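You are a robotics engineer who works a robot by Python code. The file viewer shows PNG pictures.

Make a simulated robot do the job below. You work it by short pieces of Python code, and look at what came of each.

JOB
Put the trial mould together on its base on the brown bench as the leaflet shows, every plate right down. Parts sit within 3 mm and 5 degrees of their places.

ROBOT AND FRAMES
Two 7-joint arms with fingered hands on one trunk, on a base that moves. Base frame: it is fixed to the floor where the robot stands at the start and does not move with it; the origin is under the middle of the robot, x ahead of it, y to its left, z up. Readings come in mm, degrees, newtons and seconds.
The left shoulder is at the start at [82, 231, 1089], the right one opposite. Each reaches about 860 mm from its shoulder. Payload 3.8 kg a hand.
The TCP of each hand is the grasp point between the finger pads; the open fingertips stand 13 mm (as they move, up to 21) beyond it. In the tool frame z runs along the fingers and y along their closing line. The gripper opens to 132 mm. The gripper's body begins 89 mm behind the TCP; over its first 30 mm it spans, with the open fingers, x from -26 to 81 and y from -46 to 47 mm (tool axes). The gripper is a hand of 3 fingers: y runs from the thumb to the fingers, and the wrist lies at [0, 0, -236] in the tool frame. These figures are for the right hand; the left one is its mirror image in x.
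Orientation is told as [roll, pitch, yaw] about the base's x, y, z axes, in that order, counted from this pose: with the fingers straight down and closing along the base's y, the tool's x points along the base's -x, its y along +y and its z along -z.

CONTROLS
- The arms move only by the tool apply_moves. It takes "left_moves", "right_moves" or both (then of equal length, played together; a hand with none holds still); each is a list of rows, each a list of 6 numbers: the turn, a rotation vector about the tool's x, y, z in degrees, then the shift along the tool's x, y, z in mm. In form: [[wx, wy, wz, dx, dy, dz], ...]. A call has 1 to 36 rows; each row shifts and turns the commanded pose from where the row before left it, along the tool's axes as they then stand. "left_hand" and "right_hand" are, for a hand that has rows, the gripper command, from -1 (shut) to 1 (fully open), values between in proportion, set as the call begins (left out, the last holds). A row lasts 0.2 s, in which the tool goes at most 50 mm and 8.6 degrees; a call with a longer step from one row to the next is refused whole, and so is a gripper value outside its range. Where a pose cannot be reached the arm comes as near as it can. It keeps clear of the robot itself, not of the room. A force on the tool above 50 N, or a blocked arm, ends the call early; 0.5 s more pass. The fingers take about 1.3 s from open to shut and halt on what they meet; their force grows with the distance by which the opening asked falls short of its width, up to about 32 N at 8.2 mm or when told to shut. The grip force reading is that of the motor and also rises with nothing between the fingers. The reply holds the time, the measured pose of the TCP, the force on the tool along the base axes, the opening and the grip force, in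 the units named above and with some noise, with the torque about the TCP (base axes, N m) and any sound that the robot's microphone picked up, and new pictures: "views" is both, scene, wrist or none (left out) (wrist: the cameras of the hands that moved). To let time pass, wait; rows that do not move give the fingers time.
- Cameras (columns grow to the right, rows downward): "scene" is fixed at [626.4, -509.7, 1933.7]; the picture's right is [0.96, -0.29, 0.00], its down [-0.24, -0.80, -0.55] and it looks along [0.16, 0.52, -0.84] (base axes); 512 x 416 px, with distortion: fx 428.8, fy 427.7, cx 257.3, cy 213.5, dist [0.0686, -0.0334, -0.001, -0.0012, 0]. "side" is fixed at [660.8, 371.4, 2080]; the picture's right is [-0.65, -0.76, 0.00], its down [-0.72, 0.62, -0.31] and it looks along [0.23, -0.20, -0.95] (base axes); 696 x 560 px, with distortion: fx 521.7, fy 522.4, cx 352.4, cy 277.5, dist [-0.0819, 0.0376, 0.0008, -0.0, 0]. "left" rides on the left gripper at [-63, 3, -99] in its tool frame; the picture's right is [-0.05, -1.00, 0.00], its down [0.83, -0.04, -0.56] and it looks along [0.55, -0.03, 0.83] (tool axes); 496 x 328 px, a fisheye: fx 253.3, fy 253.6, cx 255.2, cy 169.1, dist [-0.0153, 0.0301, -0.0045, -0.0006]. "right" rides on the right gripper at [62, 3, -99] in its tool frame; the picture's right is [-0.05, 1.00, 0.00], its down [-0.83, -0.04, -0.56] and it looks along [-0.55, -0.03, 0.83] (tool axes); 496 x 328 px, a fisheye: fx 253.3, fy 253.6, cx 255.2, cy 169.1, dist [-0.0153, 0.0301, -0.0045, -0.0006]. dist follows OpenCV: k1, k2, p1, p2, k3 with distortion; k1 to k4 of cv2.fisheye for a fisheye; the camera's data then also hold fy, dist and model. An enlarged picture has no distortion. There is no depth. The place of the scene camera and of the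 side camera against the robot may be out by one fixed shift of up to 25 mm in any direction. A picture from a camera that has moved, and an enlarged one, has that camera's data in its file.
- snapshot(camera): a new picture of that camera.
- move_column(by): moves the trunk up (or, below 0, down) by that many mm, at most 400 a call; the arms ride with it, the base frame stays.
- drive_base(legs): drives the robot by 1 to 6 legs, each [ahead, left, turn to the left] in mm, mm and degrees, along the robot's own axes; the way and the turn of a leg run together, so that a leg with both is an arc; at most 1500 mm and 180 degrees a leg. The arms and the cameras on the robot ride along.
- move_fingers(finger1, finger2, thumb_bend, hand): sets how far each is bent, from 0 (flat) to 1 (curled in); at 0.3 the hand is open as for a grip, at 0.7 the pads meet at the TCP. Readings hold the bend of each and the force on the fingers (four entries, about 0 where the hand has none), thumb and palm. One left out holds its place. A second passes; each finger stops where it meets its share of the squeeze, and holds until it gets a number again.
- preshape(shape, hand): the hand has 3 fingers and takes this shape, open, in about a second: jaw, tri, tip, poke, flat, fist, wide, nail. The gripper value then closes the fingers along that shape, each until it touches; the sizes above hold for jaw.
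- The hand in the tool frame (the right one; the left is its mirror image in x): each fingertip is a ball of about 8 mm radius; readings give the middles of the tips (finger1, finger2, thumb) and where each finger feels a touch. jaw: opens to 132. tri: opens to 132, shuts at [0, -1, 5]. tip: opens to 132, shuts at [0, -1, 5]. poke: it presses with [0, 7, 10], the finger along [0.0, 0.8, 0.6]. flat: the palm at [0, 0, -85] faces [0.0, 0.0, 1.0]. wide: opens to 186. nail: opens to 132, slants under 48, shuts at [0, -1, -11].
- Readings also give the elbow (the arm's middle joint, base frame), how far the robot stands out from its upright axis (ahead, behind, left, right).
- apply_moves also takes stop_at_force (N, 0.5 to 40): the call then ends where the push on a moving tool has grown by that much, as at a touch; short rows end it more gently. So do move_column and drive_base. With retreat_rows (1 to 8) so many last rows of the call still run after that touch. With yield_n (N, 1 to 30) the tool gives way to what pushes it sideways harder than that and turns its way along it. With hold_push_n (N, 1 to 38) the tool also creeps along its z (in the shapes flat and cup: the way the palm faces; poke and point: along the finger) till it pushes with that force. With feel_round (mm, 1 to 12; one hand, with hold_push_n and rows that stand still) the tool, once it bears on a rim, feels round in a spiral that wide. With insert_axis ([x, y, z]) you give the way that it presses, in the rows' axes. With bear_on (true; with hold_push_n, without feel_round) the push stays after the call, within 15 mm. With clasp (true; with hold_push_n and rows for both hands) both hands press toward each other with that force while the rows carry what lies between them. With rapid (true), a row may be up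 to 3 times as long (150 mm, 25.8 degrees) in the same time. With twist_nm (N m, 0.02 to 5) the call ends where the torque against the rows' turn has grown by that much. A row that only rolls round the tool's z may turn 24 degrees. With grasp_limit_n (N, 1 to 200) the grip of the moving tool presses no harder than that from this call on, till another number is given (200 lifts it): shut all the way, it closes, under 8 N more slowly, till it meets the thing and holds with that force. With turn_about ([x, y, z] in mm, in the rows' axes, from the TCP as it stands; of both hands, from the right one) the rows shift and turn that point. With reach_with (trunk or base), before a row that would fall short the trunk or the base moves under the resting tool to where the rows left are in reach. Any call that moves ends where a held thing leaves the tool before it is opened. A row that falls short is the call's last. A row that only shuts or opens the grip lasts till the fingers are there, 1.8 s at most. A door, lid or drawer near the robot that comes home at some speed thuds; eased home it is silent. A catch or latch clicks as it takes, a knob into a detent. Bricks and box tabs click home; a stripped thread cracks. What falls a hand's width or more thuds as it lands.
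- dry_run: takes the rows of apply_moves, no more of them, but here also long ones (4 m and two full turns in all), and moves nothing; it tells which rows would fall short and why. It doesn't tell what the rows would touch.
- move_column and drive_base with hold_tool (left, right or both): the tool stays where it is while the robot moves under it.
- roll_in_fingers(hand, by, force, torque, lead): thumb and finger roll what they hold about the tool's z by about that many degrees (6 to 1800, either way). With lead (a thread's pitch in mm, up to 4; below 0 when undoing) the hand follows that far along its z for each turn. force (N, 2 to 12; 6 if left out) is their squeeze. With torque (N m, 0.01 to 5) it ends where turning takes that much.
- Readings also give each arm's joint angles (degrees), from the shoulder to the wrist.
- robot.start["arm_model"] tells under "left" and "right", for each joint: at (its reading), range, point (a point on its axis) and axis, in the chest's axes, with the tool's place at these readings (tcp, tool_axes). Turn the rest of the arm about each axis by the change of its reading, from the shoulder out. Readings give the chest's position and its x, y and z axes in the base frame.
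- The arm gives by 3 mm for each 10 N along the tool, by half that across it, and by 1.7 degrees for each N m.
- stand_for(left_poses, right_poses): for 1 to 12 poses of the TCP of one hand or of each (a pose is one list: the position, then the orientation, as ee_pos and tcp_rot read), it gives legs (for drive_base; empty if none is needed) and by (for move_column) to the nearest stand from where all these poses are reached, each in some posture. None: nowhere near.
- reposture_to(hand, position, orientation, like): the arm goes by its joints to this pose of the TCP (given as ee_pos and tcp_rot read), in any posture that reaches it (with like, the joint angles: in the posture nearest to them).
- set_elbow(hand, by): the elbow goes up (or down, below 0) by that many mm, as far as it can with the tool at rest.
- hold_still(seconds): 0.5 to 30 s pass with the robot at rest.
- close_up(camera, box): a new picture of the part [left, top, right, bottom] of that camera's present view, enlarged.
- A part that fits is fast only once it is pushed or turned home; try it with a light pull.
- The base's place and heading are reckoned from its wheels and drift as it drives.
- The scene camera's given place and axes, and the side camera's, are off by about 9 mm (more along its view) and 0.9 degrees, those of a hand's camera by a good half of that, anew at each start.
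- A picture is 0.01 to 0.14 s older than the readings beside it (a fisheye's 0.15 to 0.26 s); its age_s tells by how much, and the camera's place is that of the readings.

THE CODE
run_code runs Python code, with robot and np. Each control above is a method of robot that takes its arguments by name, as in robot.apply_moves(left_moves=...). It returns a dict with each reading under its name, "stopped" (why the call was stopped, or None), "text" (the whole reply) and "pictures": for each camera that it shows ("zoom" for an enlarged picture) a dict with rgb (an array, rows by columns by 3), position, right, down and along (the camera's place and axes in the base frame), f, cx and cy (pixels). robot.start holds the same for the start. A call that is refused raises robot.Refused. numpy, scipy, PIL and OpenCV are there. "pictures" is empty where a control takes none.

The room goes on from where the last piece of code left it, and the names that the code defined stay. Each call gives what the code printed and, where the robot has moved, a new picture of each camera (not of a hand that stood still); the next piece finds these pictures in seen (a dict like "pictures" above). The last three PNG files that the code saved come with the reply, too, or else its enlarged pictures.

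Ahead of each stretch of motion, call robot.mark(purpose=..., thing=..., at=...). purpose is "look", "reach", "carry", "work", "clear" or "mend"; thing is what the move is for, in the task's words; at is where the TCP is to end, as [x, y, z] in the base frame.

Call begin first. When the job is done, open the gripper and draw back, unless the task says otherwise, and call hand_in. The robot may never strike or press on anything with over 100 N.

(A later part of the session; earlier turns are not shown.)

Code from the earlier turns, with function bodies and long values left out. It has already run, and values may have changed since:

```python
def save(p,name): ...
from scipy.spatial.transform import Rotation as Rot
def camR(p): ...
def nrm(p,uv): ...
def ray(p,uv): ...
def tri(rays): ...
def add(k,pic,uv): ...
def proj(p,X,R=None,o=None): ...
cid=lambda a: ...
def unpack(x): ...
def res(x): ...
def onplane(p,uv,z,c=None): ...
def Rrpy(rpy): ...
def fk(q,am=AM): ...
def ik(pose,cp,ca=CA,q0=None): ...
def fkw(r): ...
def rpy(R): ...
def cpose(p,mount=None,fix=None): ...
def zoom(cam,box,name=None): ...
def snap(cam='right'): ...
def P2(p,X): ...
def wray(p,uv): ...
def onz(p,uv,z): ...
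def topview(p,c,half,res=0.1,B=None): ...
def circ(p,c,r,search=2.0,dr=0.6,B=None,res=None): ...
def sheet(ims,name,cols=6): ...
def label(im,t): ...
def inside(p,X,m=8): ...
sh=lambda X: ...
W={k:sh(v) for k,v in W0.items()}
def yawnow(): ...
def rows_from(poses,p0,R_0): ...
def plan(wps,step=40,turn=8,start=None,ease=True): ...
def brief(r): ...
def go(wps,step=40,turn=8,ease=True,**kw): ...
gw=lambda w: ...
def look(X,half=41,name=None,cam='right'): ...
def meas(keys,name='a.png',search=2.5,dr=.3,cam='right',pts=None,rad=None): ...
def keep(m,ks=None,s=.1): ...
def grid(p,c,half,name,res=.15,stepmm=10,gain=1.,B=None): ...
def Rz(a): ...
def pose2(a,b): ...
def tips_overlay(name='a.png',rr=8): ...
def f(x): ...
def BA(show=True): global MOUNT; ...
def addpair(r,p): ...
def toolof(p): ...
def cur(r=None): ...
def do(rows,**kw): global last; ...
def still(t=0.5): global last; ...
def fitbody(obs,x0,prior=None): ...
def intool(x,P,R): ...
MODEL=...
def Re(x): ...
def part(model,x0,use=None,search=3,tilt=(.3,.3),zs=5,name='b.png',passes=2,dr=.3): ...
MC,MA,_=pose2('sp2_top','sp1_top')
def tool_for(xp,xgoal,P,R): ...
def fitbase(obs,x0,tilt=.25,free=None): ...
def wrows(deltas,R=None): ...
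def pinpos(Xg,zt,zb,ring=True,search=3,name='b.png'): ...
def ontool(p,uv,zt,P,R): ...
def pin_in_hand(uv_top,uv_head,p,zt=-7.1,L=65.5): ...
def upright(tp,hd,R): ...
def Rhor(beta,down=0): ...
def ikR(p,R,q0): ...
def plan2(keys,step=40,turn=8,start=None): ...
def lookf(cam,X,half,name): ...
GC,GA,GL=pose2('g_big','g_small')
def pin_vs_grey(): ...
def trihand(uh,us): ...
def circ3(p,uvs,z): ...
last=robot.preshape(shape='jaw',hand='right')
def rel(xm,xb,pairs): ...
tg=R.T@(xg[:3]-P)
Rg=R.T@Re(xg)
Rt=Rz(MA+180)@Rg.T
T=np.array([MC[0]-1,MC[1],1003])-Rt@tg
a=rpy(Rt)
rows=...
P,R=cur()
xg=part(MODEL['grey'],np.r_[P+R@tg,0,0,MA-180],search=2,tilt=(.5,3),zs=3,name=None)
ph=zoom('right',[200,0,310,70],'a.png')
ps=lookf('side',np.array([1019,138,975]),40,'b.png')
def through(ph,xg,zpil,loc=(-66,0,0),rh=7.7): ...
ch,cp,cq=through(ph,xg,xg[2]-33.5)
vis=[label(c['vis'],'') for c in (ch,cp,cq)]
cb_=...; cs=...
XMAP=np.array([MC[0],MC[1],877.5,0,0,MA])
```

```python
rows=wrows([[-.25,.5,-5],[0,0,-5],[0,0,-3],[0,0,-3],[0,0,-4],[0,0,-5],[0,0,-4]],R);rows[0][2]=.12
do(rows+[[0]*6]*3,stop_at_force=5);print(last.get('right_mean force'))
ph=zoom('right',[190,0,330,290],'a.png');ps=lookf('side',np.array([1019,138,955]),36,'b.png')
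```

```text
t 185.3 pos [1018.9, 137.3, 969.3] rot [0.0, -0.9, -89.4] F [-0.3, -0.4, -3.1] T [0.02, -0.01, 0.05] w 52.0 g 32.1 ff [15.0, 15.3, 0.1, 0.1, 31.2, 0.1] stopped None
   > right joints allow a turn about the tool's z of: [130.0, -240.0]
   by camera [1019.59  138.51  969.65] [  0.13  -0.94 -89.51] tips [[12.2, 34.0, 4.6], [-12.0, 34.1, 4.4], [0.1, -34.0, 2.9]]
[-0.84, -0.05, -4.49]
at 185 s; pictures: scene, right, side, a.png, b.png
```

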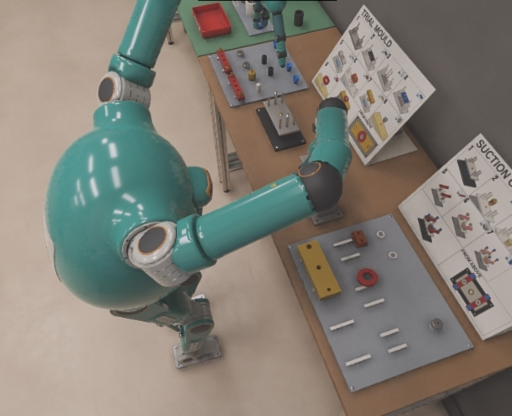

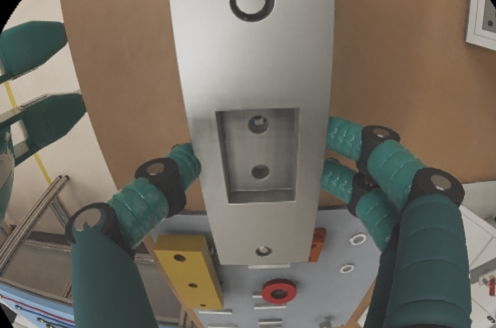

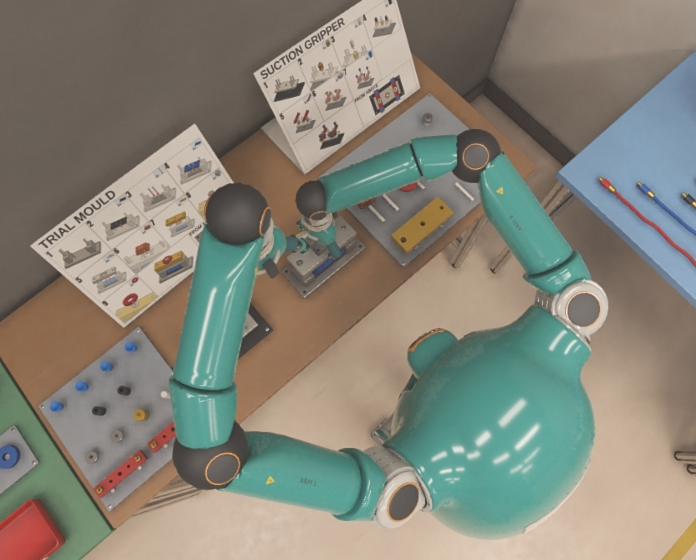

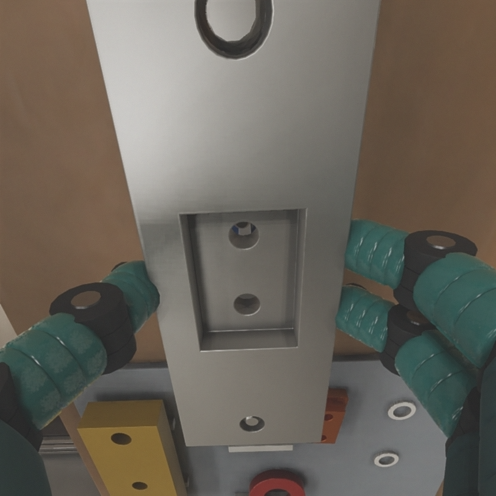

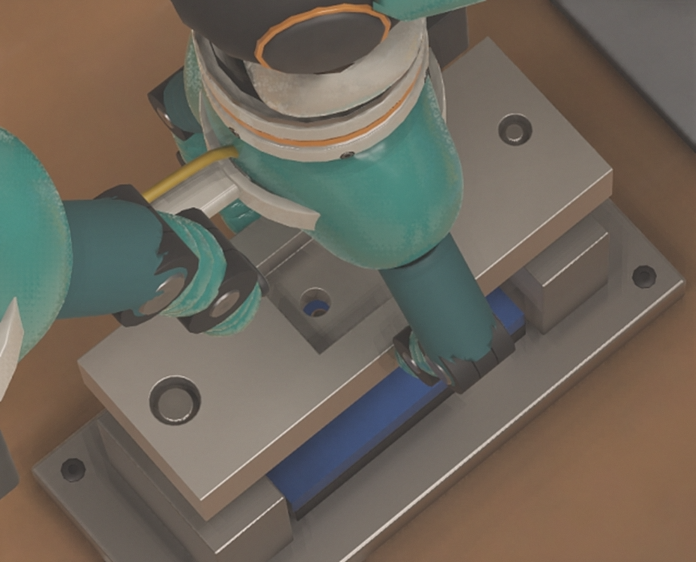

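```python
rows=wrows([[-.3,0,-3],[0,0,-3]]+[[0,0,-5]]*5+[[0,0,-2],[0,0,-1.5],[0,0,-1.5],[0,0,-1.5]],R)
do(rows+[[0]*6]*2,stop_at_force=6);print(last.get('right_mean force'))
ph=zoom('right',[170,0,350,290],'a.png');ps=lookf('side',np.array([1019,138,935]),36,'b.png')
```

```text
t 187.9 pos [1019.2, 138.1, 937.7] rot [0.2, -1.0, -89.6] F [-0.8, 0.4, -1.2] T [-0.01, -0.05, 0.04] w 52.0 g 32.6 ff [15.6, 15.7, 0.1, 0.1, 31.6, 0.1] stopped stopped in row 11 (right hand): the force on the tool changed by as much as was asked; the commanded pose now lies on the row's line, as far along as the tool got
   > right joints allow a turn about the tool's z of: [130.0, -240.0]
   > stopped in row 11 (right hand): the force on the tool changed by as much as was asked; the commanded pose now lies on the row's line, as far along as the tool got
   by camera [1020.17  139.71  937.83] [  0.22  -0.82 -89.57] tips [[12.2, 34.0, 4.6], [-12.0, 34.1, 4.4], [0.1, -34.0, 2.9]]
None
at 188 s; pictures: scene, right, side, a.png, b.png
```

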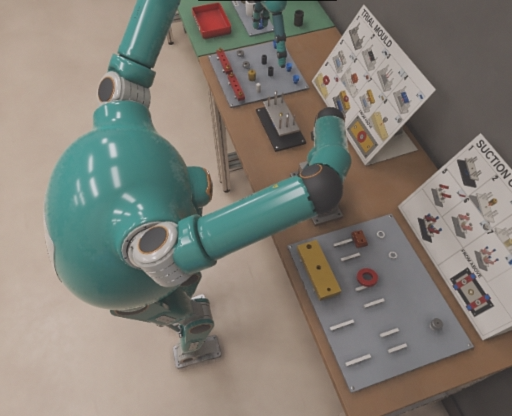

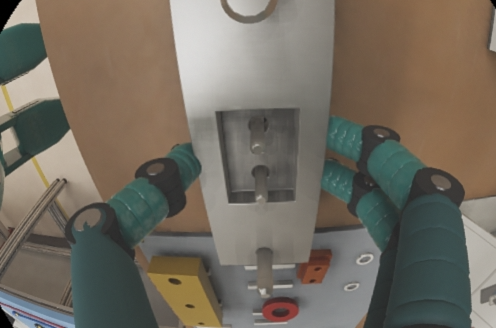

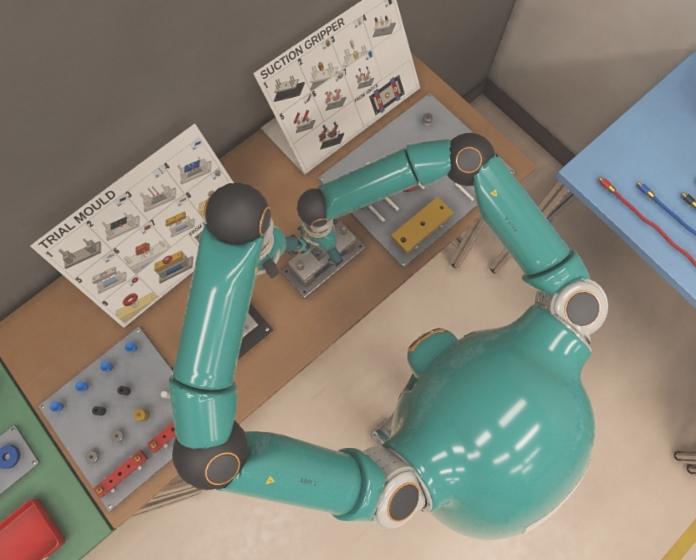

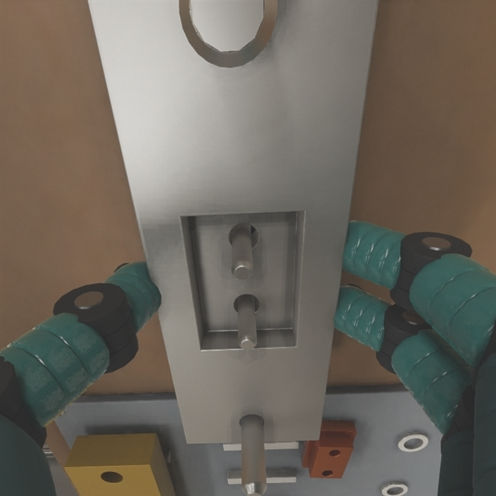

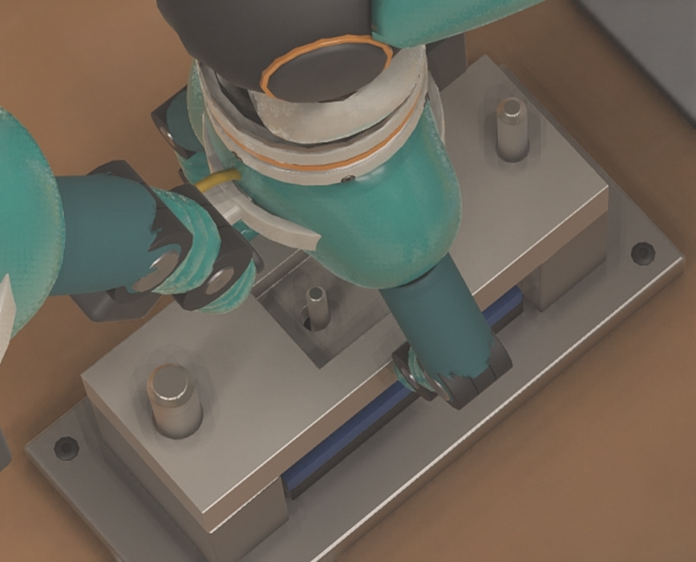

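```python
robot.mark(purpose='clear',thing='grey plate',at=[1019,138,1000])
do([[0]*6]*2,right_hand=gw(70))
IC,IA,IL=pose2('ins_h1','ins_h2');print(IC,IA,IL)
P,R=cur()
do(wrows([[0,0,12],[0,0,28]],R))
robot.mark(purpose='reach',thing='orange insert',at=[IC[0],IC[1],891])
do(plan([[1030,112,1003,0,0,-90],[1070,-10,985,0,0,IA],[IC[0],IC[1],922,0,0,IA]],step=42,start=(P+[0,0,40],R))+[[0]*6]*3,right_hand=gw(44))
MODEL['ins']={'a':((-13,0,0),3.9),'b':((13,0,0),3.9)}
P,R=cur();xi=part(MODEL['ins'],[IC[0],IC[1],IC[2],0,0,IA],search=4,tilt=(.1,.1),zs=1,name='c.png');print(R.T@(xi[:3]-P))
ph=zoom('right',[195,50,320,180],'a.png');ps=lookf('side',IC,12,'b.png')
```

```text
t 189.3 pos [1019.1, 138.1, 937.5] rot [0.1, -1.0, -89.6] F [-0.1, -0.7, -0.8] T [0.01, -0.01, 0.0] w 69.1 g 0.0 ff [0.0, 0.0, 0.0, 0.0, 0.1, 0.0] stopped None
   > right joints allow a turn about the tool's z of: [130.0, -240.0]
   by camera [1018.61  138.41  937.36] [  0.19  -0.94 -89.68] tips [[12.0, 42.9, 4.8], [-12.7, 43.2, 4.4], [0.6, -44.8, 3.9]]
[1077.25  -45.85  890.96] -95.03344349973449 25.964339583540845
t 190.2 pos [1020.1, 136.9, 977.8] rot [0.1, -0.9, -89.6] F [0.2, 0.1, 0.5] T [-0.01, 0.0, -0.01] w 69.1 g 0.0 ff [0.0, 0.0, 0.0, 0.1, 0.0, 0.0] stopped None
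   > right joints allow a turn about the tool's z of: [130.0, -240.0]
   by camera [1019.47  138.04  977.28] [  0.09  -0.87 -89.64] tips [[12.0, 42.9, 4.8], [-12.7, 43.2, 4.4], [0.6, -44.8, 3.9]]
t 192.4 pos [1079.0, -47.7, 921.6] rot [0.0, 0.2, -94.8] F [-0.2, -0.4, 0.4] T [0.01, 0.0, 0.0] w 43.5 g 0.1 ff [0.1, 0.1, 0.0, 0.1, 0.0, 0.0] stopped None
   > right joints allow a turn about the tool's z of: [140.0, -220.0]
   by camera [1080.04  -45.61  921.73] [  0.12   0.1  -95.02] tips [[12.7, 30.0, 5.2], [-12.6, 29.5, 5.1], [1.2, -30.9, 4.4]]
part [1076.81  -43.34  890.78   -0.      0.    -95.18] res [0. 0.]
[ 1.92 -3.48 30.94]
at 192 s; pictures: scene, right, side, c.png, a.png, b.png
```

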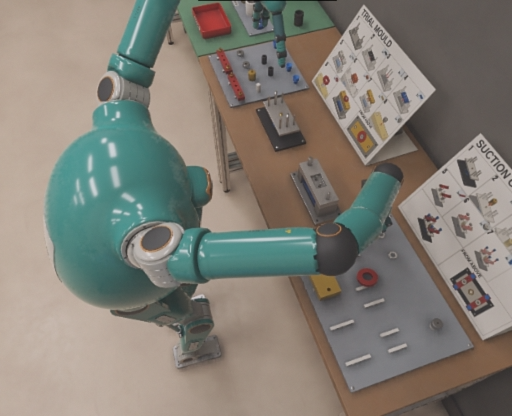

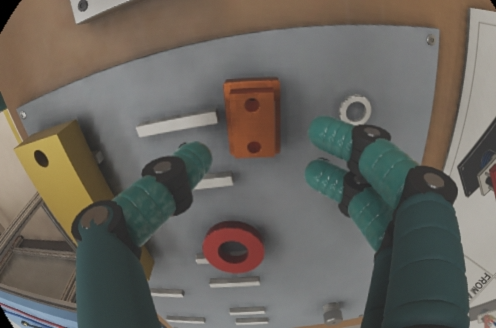

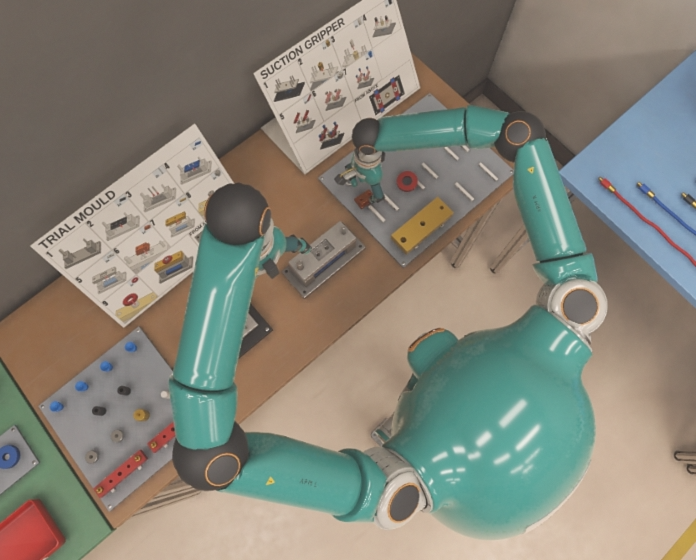

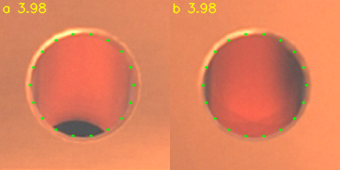

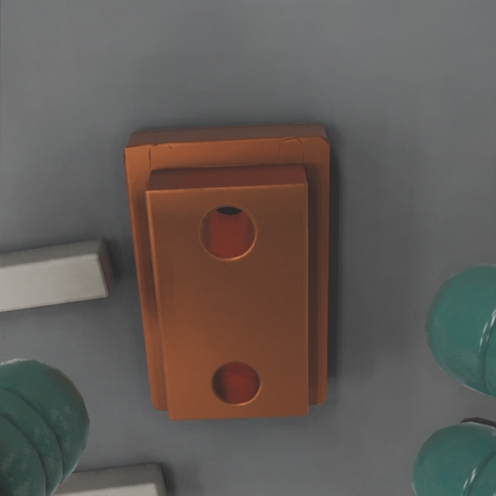

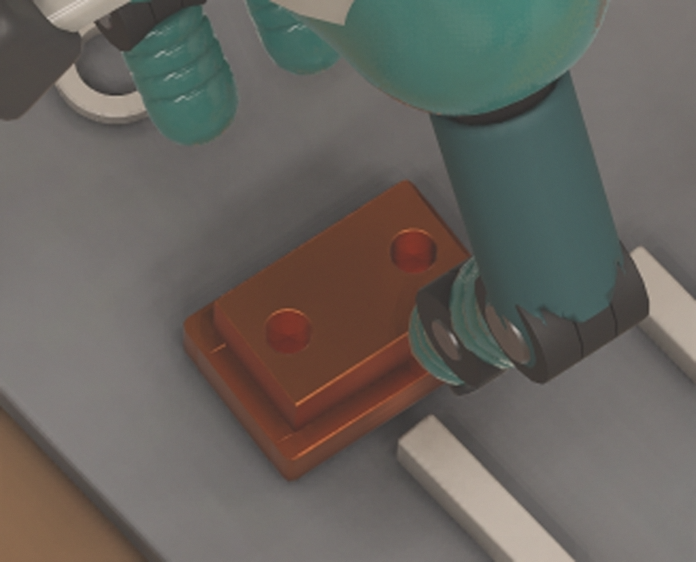

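```python
Ri=Re(xi);loc=lambda X:Ri.T@(X-xi[:3])
zt=xi[2]
print('top',[loc(onz(ph,u,zt)) for u in ((146,190),(307,184),(308,416),(169,420))])
for dz in (8,9,10,11,12): print(dz,'upper base',loc(onz(ph,(228,167),zt-dz)),'flange',[loc(onz(ph,u,zt-dz))[:2] for u in ((125,148),(330,139),(326,404),(153,410))])
for dz in (18,20,22): print(dz,[loc(onz(ph,u,zt-dz))[:2] for u in ((131,132),(324,123))])
print('bar',[loc(onz(ph,u,zt-11)) for u in ((96,253),(106,296))])
```

```text
top [array([-19.89, -11.75,  -0.  ]), array([-19.8 ,  11.82,  -0.  ]), array([19.95, 12.06,  0.  ]), array([ 19.79, -11.82,   0.  ])]
8 upper base [-20.44   0.21  -8.  ] flange [array([-23.92, -15.26]), array([-23.96,  15.77]), array([22.49, 15.81]), array([ 22.48, -15.52])]
9 upper base [-20.15   0.18  -9.  ] flange [array([-23.66, -15.4 ]), array([-23.7 ,  15.86]), array([23.09, 15.9 ]), array([ 23.08, -15.66])]
10 upper base [-19.86   0.15 -10.  ] flange [array([-23.4 , -15.54]), array([-23.44,  15.94]), array([23.69, 15.99]), array([ 23.68, -15.8 ])]
11 upper base [-19.58   0.13 -11.  ] flange [array([-23.14, -15.68]), array([-23.18,  16.03]), array([24.29, 16.07]), array([ 24.29, -15.94])]
12 upper base [-19.29   0.1  -12.  ] flange [array([-22.88, -15.82]), array([-22.92,  16.12]), array([24.89, 16.16]), array([ 24.89, -16.09])]
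18 [array([-23.79, -15.4 ]), array([-23.89,  15.64])]
20 [array([-23.3 , -15.67]), array([-23.41,  15.8 ])]
22 [array([-22.82, -15.93]), array([-22.92,  15.96])]
bar [array([ -6.41, -22.44, -11.  ]), array([  1.3 , -21.76, -11.  ])]
at 192 s; pictures: none, as the robot has not moved
```

```python
t=R.T@(xi[:3]-P);rows=[[-.6,0,0,t[0]*.6,(t[1]+.5)*.6,10],[-.6,0,0,t[0]*.4,(t[1]+.5)*.4,12]]
do(rows,right_hand=gw(33))
do([[0,0,0,0,0,3],[0,0,0,0,0,2],[0,0,0,0,0,2],[0,0,0,0,0,2]]+[[0]*6]*3,stop_at_force=2.5);print(last.get('right_touch'))
P,R=cur();xi=part(MODEL['ins'],np.r_[P+R@[0,-.5,1],0,0,IA],search=3,tilt=(.1,.1),zs=3,name='c.png');print(R.T@(xi[:3]-P))
ph=zoom('right',[175,70,340,220],'a.png');ps=lookf('side',IC,12,'b.png')
```

```text
t 193.3 pos [1077.4, -44.9, 899.0] rot [1.1, 0.0, -94.9] F [0.6, 0.6, -0.3] T [-0.02, -0.03, 0.01] w 31.8 g 0.1 ff [0.1, 0.0, 0.1, 0.0, 0.0, 0.0] stopped None
   > right joints allow a turn about the tool's z of: [140.0, -220.0]
   by camera [1076.05  -43.1   899.54] [  1.1   -0.04 -94.98] tips [[12.2, 22.5, 4.5], [-12.1, 23.6, 5.0], [-0.4, -21.9, 2.8]]
t 195.1 pos [1076.7, -44.0, 890.8] rot [1.0, 0.0, -94.9] F [-0.1, 0.6, -0.1] T [-0.04, 0.0, 0.01] w 32.3 g 0.1 ff [0.0, 0.1, 0.0, 0.0, 0.4, 0.0] stopped stopped in row 7 (right hand): the force on the tool changed by as much as was asked; the commanded pose now lies on the row's line, as far along as the tool got
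   > right joints allow a turn about the tool's z of: [140.0, -220.0]
   > stopped in row 7 (right hand): the force on the tool changed by as much as was asked; the commanded pose now lies on the row's line, as far along as the tool got
   by camera [1075.94  -43.33  891.1 ] [  1.07  -0.   -94.94] tips [[11.8, 24.0, 6.3], [-11.8, 24.8, 4.6], [0.2, -26.4, 3.8]]
[None, None, [-0.8, -29.0, 14.0]]
part [1076.31  -44.21  890.96   -0.     -0.    -95.05] res [0. 0.]
[-0.85  0.44  0.14]
at 195 s; pictures: scene, right, side, c.png, a.png, b.png
```

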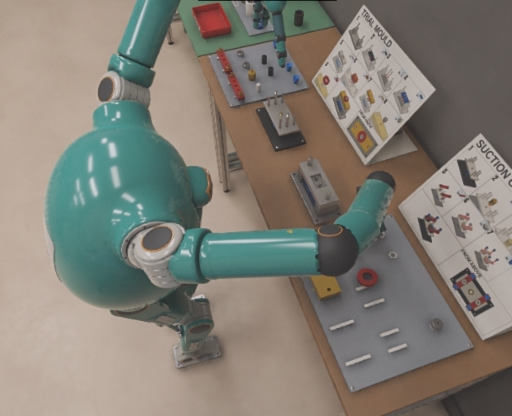

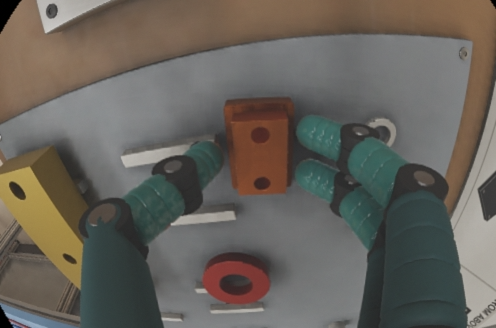

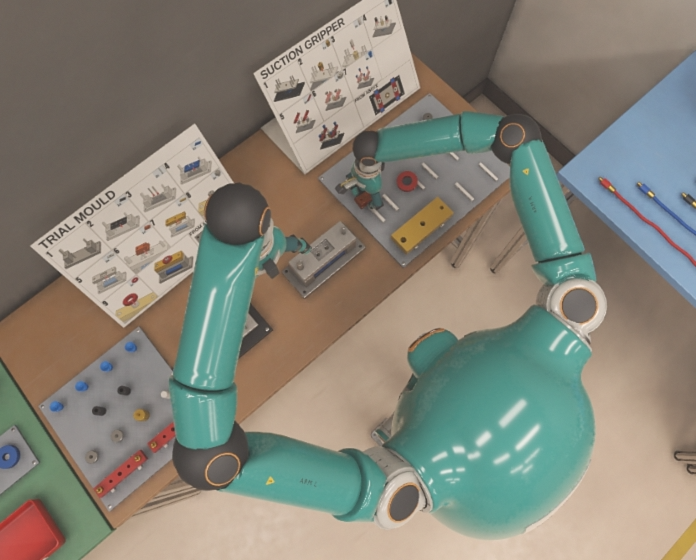

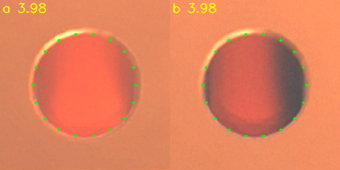

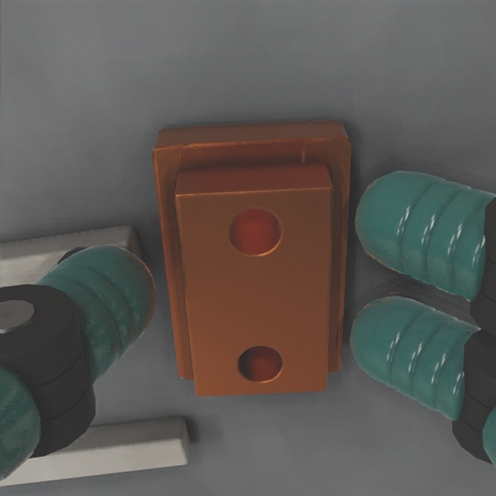

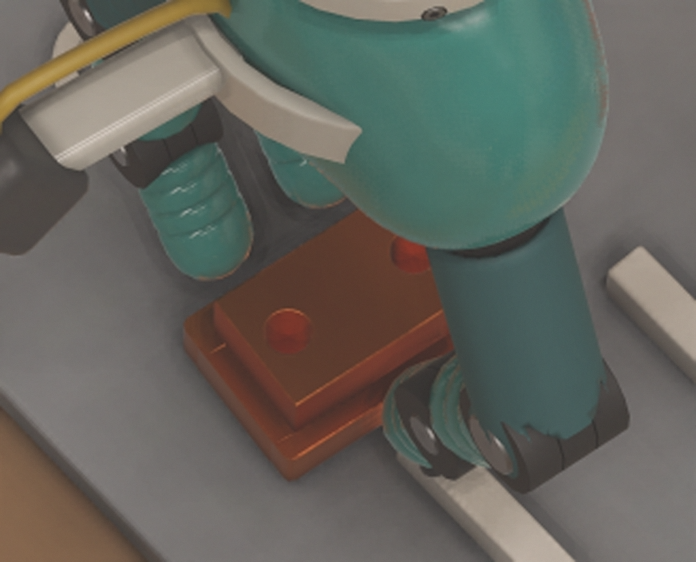

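```python
do([[0,0,0,-.8,.9,0]]+[[0]*6]*5,right_hand=-1,grasp_limit_n=7,hold_push_n=2.5);print(last.get('right_touch'))
P,R=cur();xi=part(MODEL['ins'],np.r_[P+R@[0,-.5,0],0,0,IA],search=3,tilt=(.1,.1),zs=3,name='c.png');print(R.T@(xi[:3]-P))
ph=zoom('right',[175,70,340,220],'a.png')
```

```text
t 196.6 pos [1078.0, -44.3, 890.9] rot [1.0, 0.0, -94.9] F [0.3, -0.2, 2.4] T [0.02, 0.02, -0.03] w 19.3 g 7.1 ff [4.1, 2.8, 0.0, 0.0, 8.2, 0.0] stopped None
   > right joints allow a turn about the tool's z of: [140.0, -220.0]
   by camera [1077.62  -42.08  891.22] [  1.08  -0.03 -94.87] tips [[12.0, 16.5, 5.8], [-12.4, 16.9, 5.5], [0.1, -20.4, 3.4]]
[[10.7, 10.9, 5.8], [-11.8, 10.9, 4.9], [0.4, -14.6, 6.8]]
part [1076.55  -42.5   891.23    0.     -0.    -94.56] res [0. 0.]
[-0.51 -1.04 -0.02]
at 197 s; pictures: scene, right, side, c.png, a.png
```

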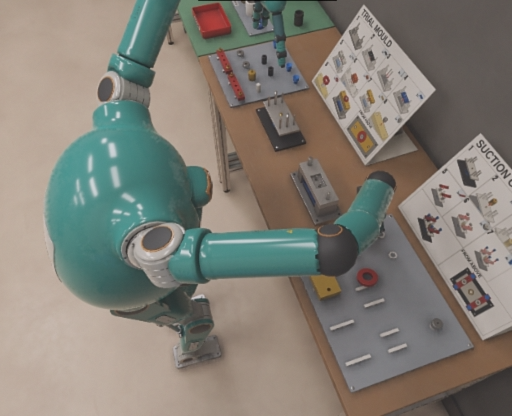

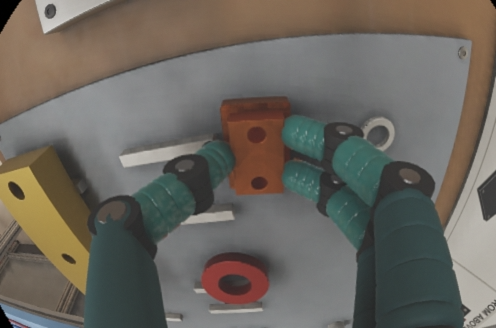

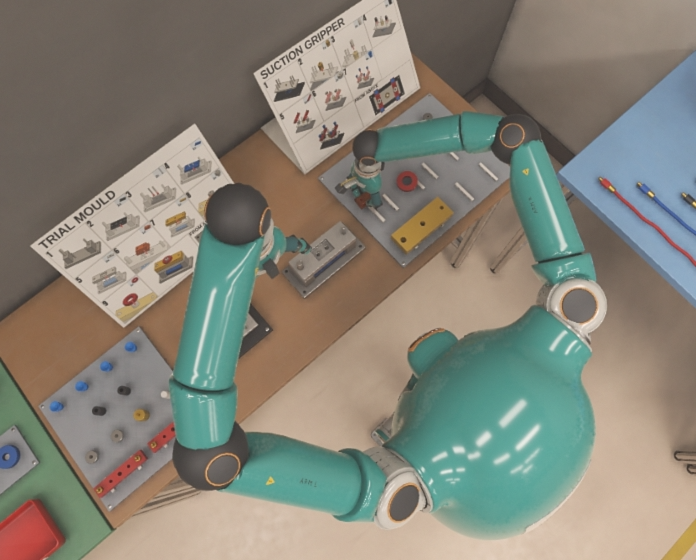

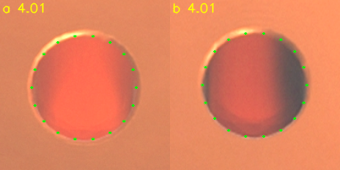

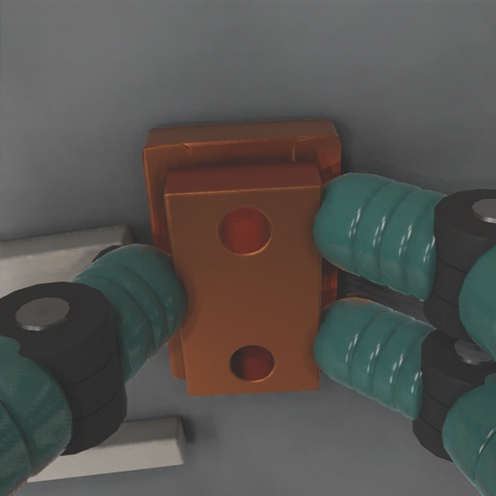

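```python
robot.mark(purpose='carry',thing='orange insert',at=[1019,138,953])
do([[0,0,0,0,0,-4],[0,0,0,0,0,-8]]+[[0]*6]*4);print(last.get('right_touch'),last.get('right_mean force'))
ph=zoom('right',[175,70,340,220],'a.png')
```

```text
t 197.9 pos [1076.3, -45.0, 901.3] rot [1.1, 0.0, -94.9] F [-0.1, 0.1, -1.5] T [-0.01, 0.02, -0.01] w 19.3 g 6.8 ff [3.6, 2.7, 0.1, 0.0, 6.4, 0.0] stopped None
   > right joints allow a turn about the tool's z of: [140.0, -220.0]
   by camera [1076.75  -44.58  902.42] [  1.17  -0.03 -94.99] tips [[12.0, 16.5, 5.8], [-12.4, 16.9, 5.5], [0.1, -20.4, 3.4]]
[[10.6, 11.2, 6.4], [-12.4, 11.4, 4.7], [0.1, -12.1, 4.1]] [0.1, 0.12, -1.69]
at 198 s; pictures: scene, right, side, a.png
```

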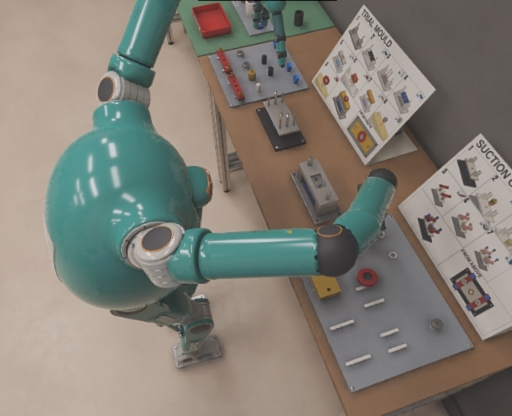

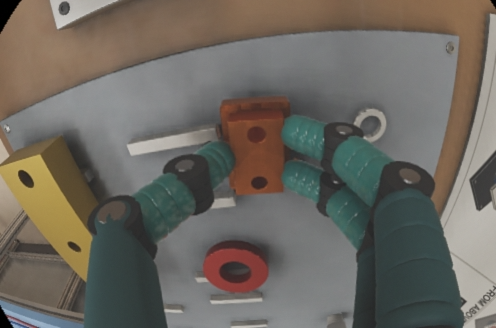

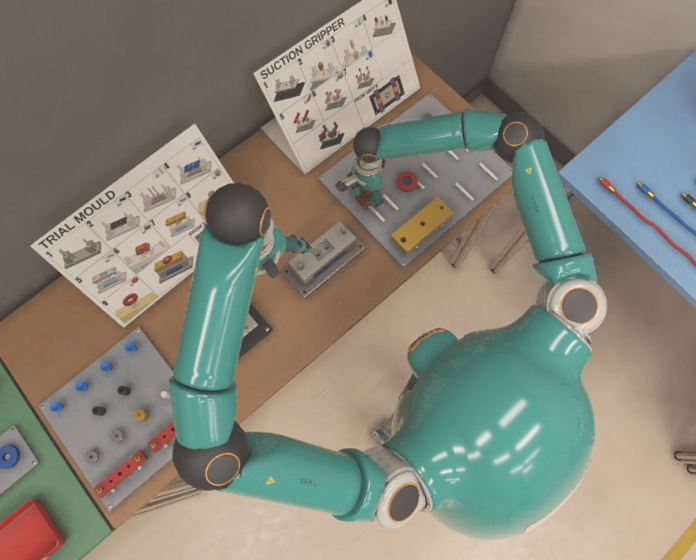

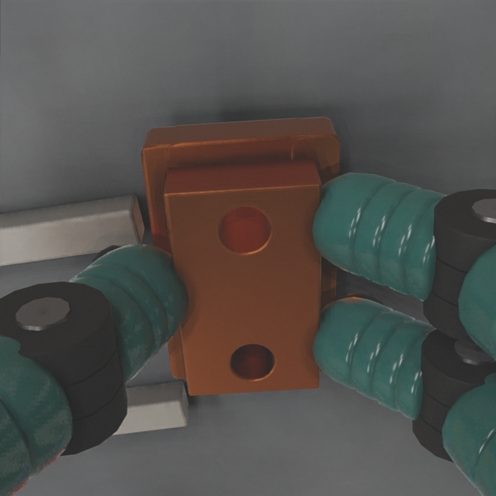

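```python
MODEL['ins']={'a':((-13,0,0),4.0),'b':((13,0,0),4.0)}
MODEL['insc']=None
P,R=cur()
rows=plan([[1077,-35,950,1,0,-94.5],[1062,70,1000,1,0,-91],[MC[0],MC[1]-1,996,1,0,MA-180.3]],step=32)
do(rows+[[0]*6]*3,grasp_limit_n=8.5);print(last.get('right_touch'))
ph=zoom('right',[175,0,340,260],'a.png');pz=zoom('right',[200,85,315,205],'b.png')
```

```text
t 200.4 pos [1022.1, 136.0, 994.9] rot [0.8, 0.1, -89.3] F [-0.1, 0.3, -1.5] T [0.01, -0.01, 0.01] w 19.0 g 8.5 ff [4.4, 3.7, 0.0, 0.0, 8.2, 0.0] stopped None
   > right joints allow a turn about the tool's z of: [130.0, -240.0]
   by camera [1021.14  136.75  996.05] [  0.87  -0.04 -89.14] tips [[12.0, 16.5, 5.8], [-12.4, 16.9, 5.5], [0.0, -18.4, 4.0]]
[[11.5, 11.2, 5.9], [-12.4, 11.6, 4.6], [0.0, -12.5, 3.5]]
at 200 s; pictures: scene, right, side, a.png, b.png
```

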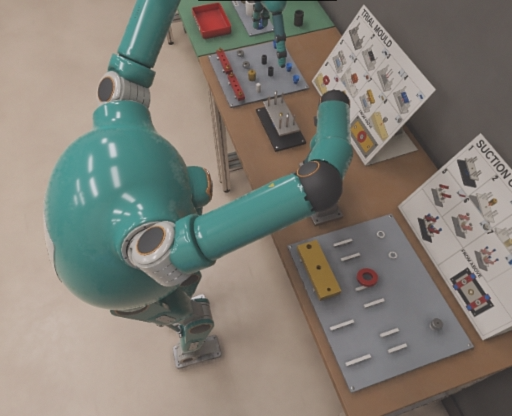

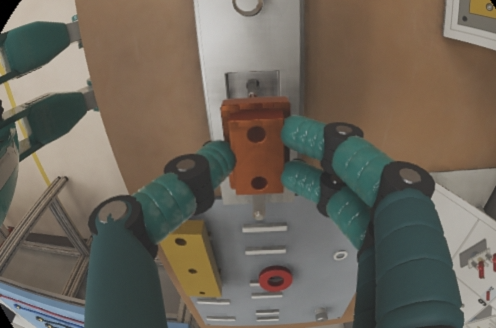

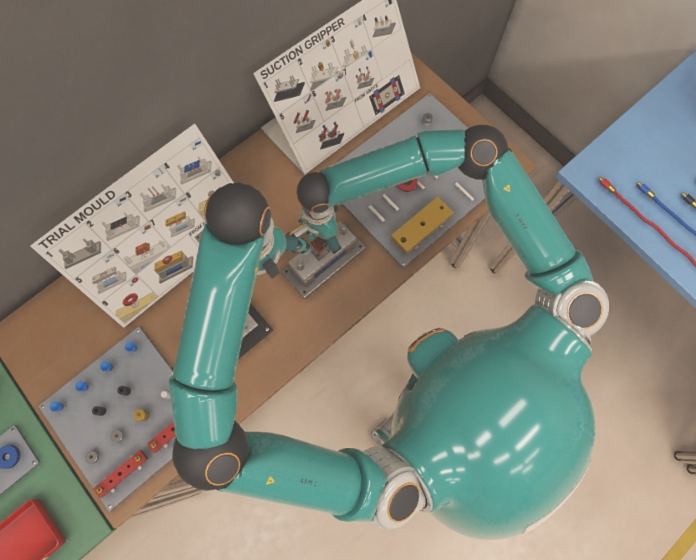

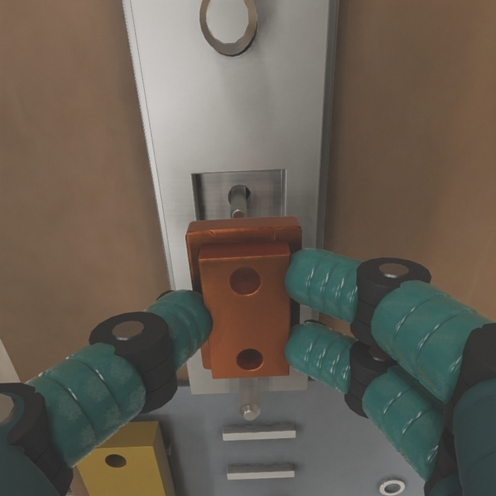

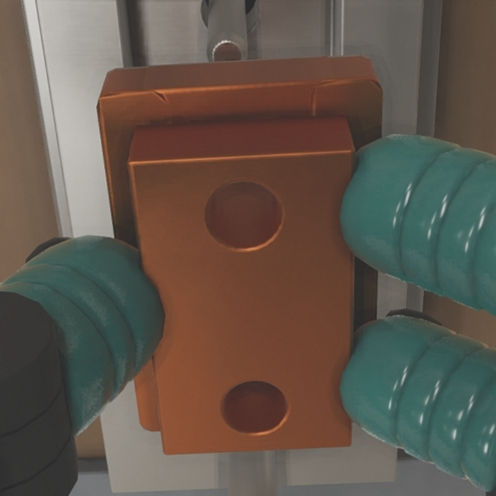

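```python
P,R=cur()
oi=[(pz,(-19.85,-11.85,0),(129,162)),(pz,(-19.85,11.85,0),(355,150)),(pz,(19.85,11.85,0),(351,446)),(pz,(19.85,-11.85,0),(163,453)),(pz,(-13,0,0),(245,216)),(pz,(13,0,0),(255,407)),(pz,(-19.85,-11.85,-10),(135,128)),(pz,(-19.85,11.85,-10),(347,116)),(pz,(-23.4,-15.7,-10),(97,98)),(pz,(-23.4,15.7,-10),(383,81)),(pz,(-23.4,-15.7,-20),(107,70)),(pz,(-23.4,15.7,-20),(369,55))]
xi=fitbody(oi,np.r_[P,0,0,-89]);ti=R.T@(xi[:3]-P);Ri=R.T@Re(xi);print(ti,rpy(R))
xm=part(MODEL['base'],[1019.5,138.5,877.5,0,0,MA],use=['thin','thick'],search=4,tilt=(.1,.1),zs=4,name='b.png',dr=.15)
L=lambda X:Re(xm).T@(X-xm[:3])
print('e2 top',L(onz(pz,(228,51),xm[2]+72.6)),'pocket',L(onz(ph,(191,173),xm[2]+62.6)),L(onz(ph,(285,168),xm[2]+62.6)))
EPs=[]
pc=lookf('scene',np.array([1019,138,945]),20,'c.png');ps=lookf('side',np.array([1019,138,945]),22,'a.png')
```

```text
pose [1020.17  136.36  996.02   -0.05   -0.43  -88.8 ] res [0.04 0.07 0.04 0.21 0.04 0.01 0.17 0.15 0.09 0.29 0.14 0.13]
[-0.38 -0.98  0.01] [  0.87  -0.04 -89.14]
part [1018.64  138.58  877.5     0.      0.     91.19] res [0.]
e2 top [14.14  0.05 72.6 ] pocket [26.55 16.44 62.6 ] [ 26.46 -17.08  62.6 ]
at 200 s; pictures: b.png, c.png, a.png
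```

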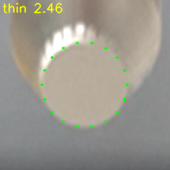

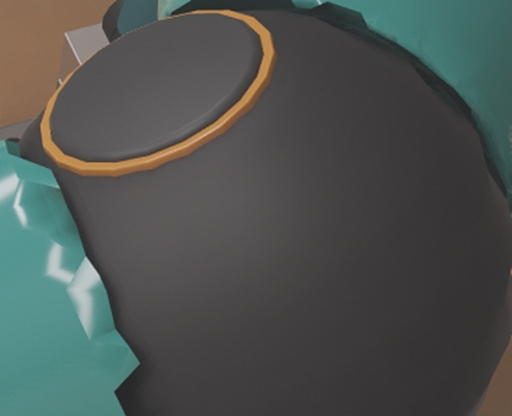

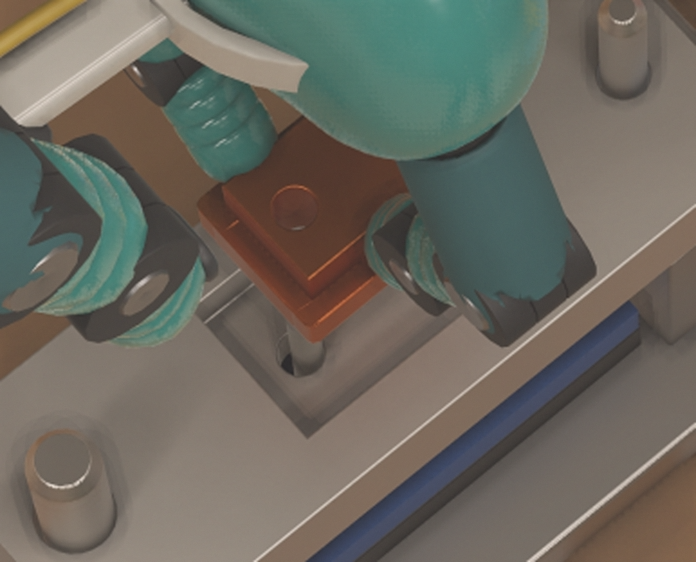

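```python
def basefit(x0,extra=(),search=3):
    x=np.array(x0,float)
    for it in range(2):
        ob=[];vis=[]
        for k in ('thick','thin'):
            l,r_=MODEL['base'][k];X=x[:3]+Re(x)@np.array(l,float);p=look(X,41);c=circ(p,X,r_,search=search if it==0 else 1,dr=.15);ob.append((p,l,c['uv']));vis.append(label(c['vis'],f"{k} {c['r']:.2f}"))
        x=fitbase(ob+list(extra),x,tilt=.1)
    sheet(vis,'b.png',2);return x
xm=basefit([1018.8,137.5,877.5,0,0,MA])
print('e2 top',L(onz(pz,(228,51),xm[2]+72.6)),'pocket',L(onz(ph,(191,173),xm[2]+62.6)),L(onz(ph,(285,168),xm[2]+62.6)))
Lm=lambda X:Re(XMAP).T@(X-XMAP[:3])
print([Lm(onz(ps,u,940.1)) for u in ((198,320),(307,437))],Lm(onz(ps,(62,459),969.7)),Lm(onz(ps,(623,10),969.7)))
```

```text
base [1018.66  140.22  879.11   -0.      0.     91.15] res [0. 0.]
base [1018.64  140.2   879.02    0.      0.     91.13] res [0. 0.]
e2 top [13.01  0.08 72.6 ] pocket [25.24 16.32 62.6 ] [ 25.18 -16.87  62.6 ]
[array([ 25.26, -14.67,  62.6 ]), array([24.85, 15.97, 62.6 ])] [65.88 -0.52 92.2 ] [-66.15  -0.24  92.2 ]
at 200 s; pictures: b.png
```

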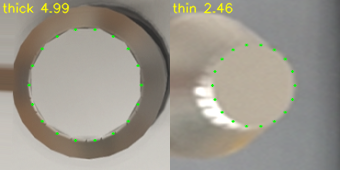

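```python
goal=np.r_[xm[:3]+Re(xm)@[.45,-.15,95.8],0,0,xm[5]-180];T,Rt=tool_for(xi,goal,P,R);print(T,rpy(Rt),P)
do(plan2([(T+[0,0,8],Rt),(T,Rt)],step=7)+[[0]*6]*3)
P,R=cur();xi=np.r_[P+R@ti,Rot.from_matrix(R@Ri).as_euler('xyz',degrees=True)]
xi2=part(MODEL['ins'],xi,search=1,tilt=(.1,.1),zs=.3,name='c.png');print(R.T@(xi2[:3]-P),ti)
xm=basefit(np.r_[xi[:2]-[0,.45],xi[2]-95.8,0,0,xm[5]])
print('insert in mould frame',L(xi[:3]+Re(xi)@[0,0,-20]),xi[3:],xm[5]-180)
ph=zoom('right',[175,0,340,260],'a.png')
```

```text
[1019.76  141.04  974.85] [  0.92   0.39 -89.21] [1021.14  136.75  996.05]
t 202.1 pos [1019.3, 140.7, 975.9] rot [0.9, 0.5, -89.2] F [-0.3, -0.6, -0.8] T [0.01, 0.04, 0.01] w 19.0 g 8.4 ff [4.4, 3.7, 0.0, 0.0, 8.2, 0.1] stopped None
   > right joints allow a turn about the tool's z of: [130.0, -240.0]
   by camera [1020.17  142.96  975.04] [  1.04   0.42 -89.29] tips [[12.0, 16.5, 5.8], [-12.4, 16.9, 5.5], [0.0, -18.4, 4.0]]
part [1018.91  142.7   975.09    0.12    0.03  -88.77] res [0.01 0.02]
[-0.24 -1.27 -0.07] [-0.38 -0.98  0.01]
base [1019.68  141.04  879.18    0.      0.     91.03] res [0. 0.]
base [1019.65  141.06  879.13   -0.      0.     91.02] res [0. 0.]
insert in mould frame [ 1.53  0.38 75.88] [  0.12   0.04 -88.95] -88.97590957453407
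at 202 s; pictures: scene, right, side, c.png, b.png, a.png
```

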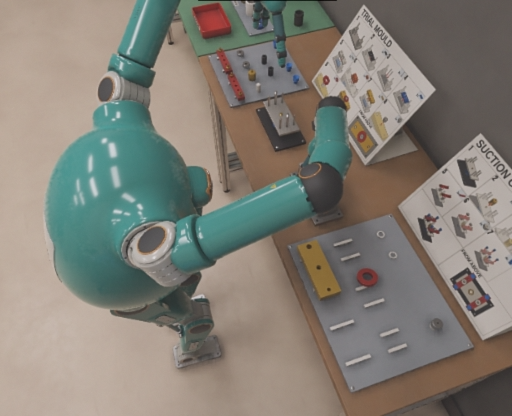

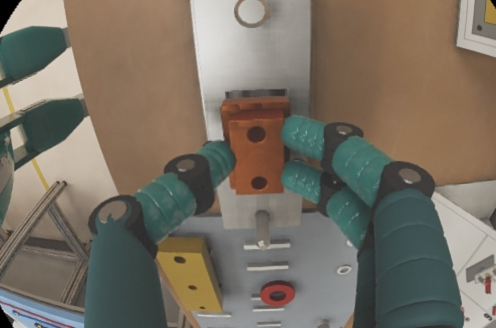

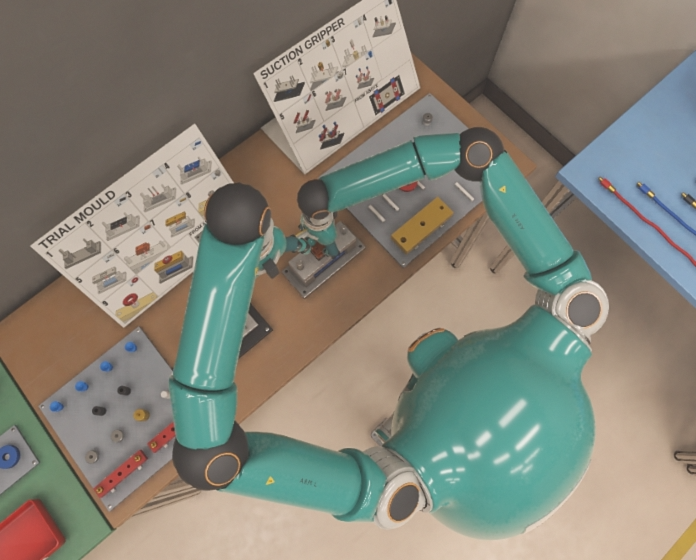

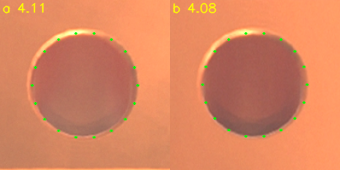

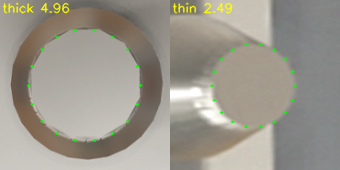

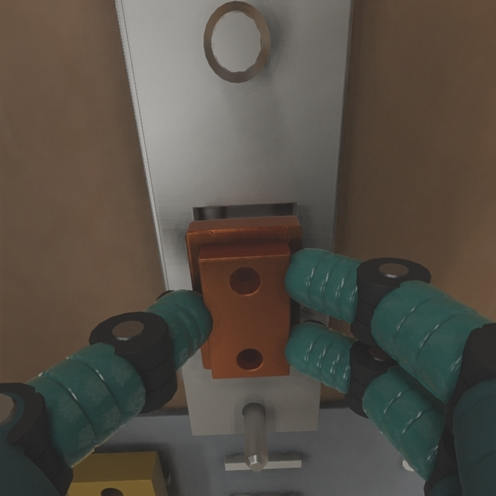

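```python
do(wrows([[.55,-1.1,-1],[0,0,-1.5],[0,0,-2],[0,0,-3],[0,0,-4]],R)+[[0]*6]*3,stop_at_force=2.5);print(last.get('right_mean force'))
P,R=cur();xi=np.r_[P+R@ti,Rot.from_matrix(R@Ri).as_euler('xyz',degrees=True)]
xm=basefit(np.r_[xi[:2]-[0,.45],xi[2]-84.4,0,0,xm[5]])
print('insert in mould frame',L(xi[:3]+Re(xi)@[0,0,-20]),xi[3:],xm[5]-180)
pz=zoom('right',[200,85,315,205],'a.png');ps=lookf('side',np.array([1019,138,945]),22,'c.png')
```

```text
t 203.9 pos [1019.4, 139.6, 962.4] rot [0.9, 0.5, -89.2] F [-0.2, 0.2, -2.0] T [-0.01, -0.02, -0.04] w 18.3 g 8.6 ff [4.7, 3.4, 0.0, 0.0, 8.0, 0.1] stopped None
   > right joints allow a turn about the tool's z of: [130.0, -240.0]
   by camera [1021.34  140.37  962.07] [  1.02   0.49 -89.28] tips [[12.0, 16.5, 5.8], [-11.6, 18.4, 6.3], [0.0, -18.4, 4.0]]
[-0.11, 0.25, -1.83]
base [1020.11  140.3   878.47   -0.      0.     91.05] res [0. 0.]
base [1020.09  140.31  878.43   -0.     -0.     91.04] res [0. 0.]
insert in mould frame [-0.29 -0.31 63.62] [  0.1    0.1  -88.93] -88.95622031335779
at 204 s; pictures: scene, right, side, b.png, a.png, c.png
```

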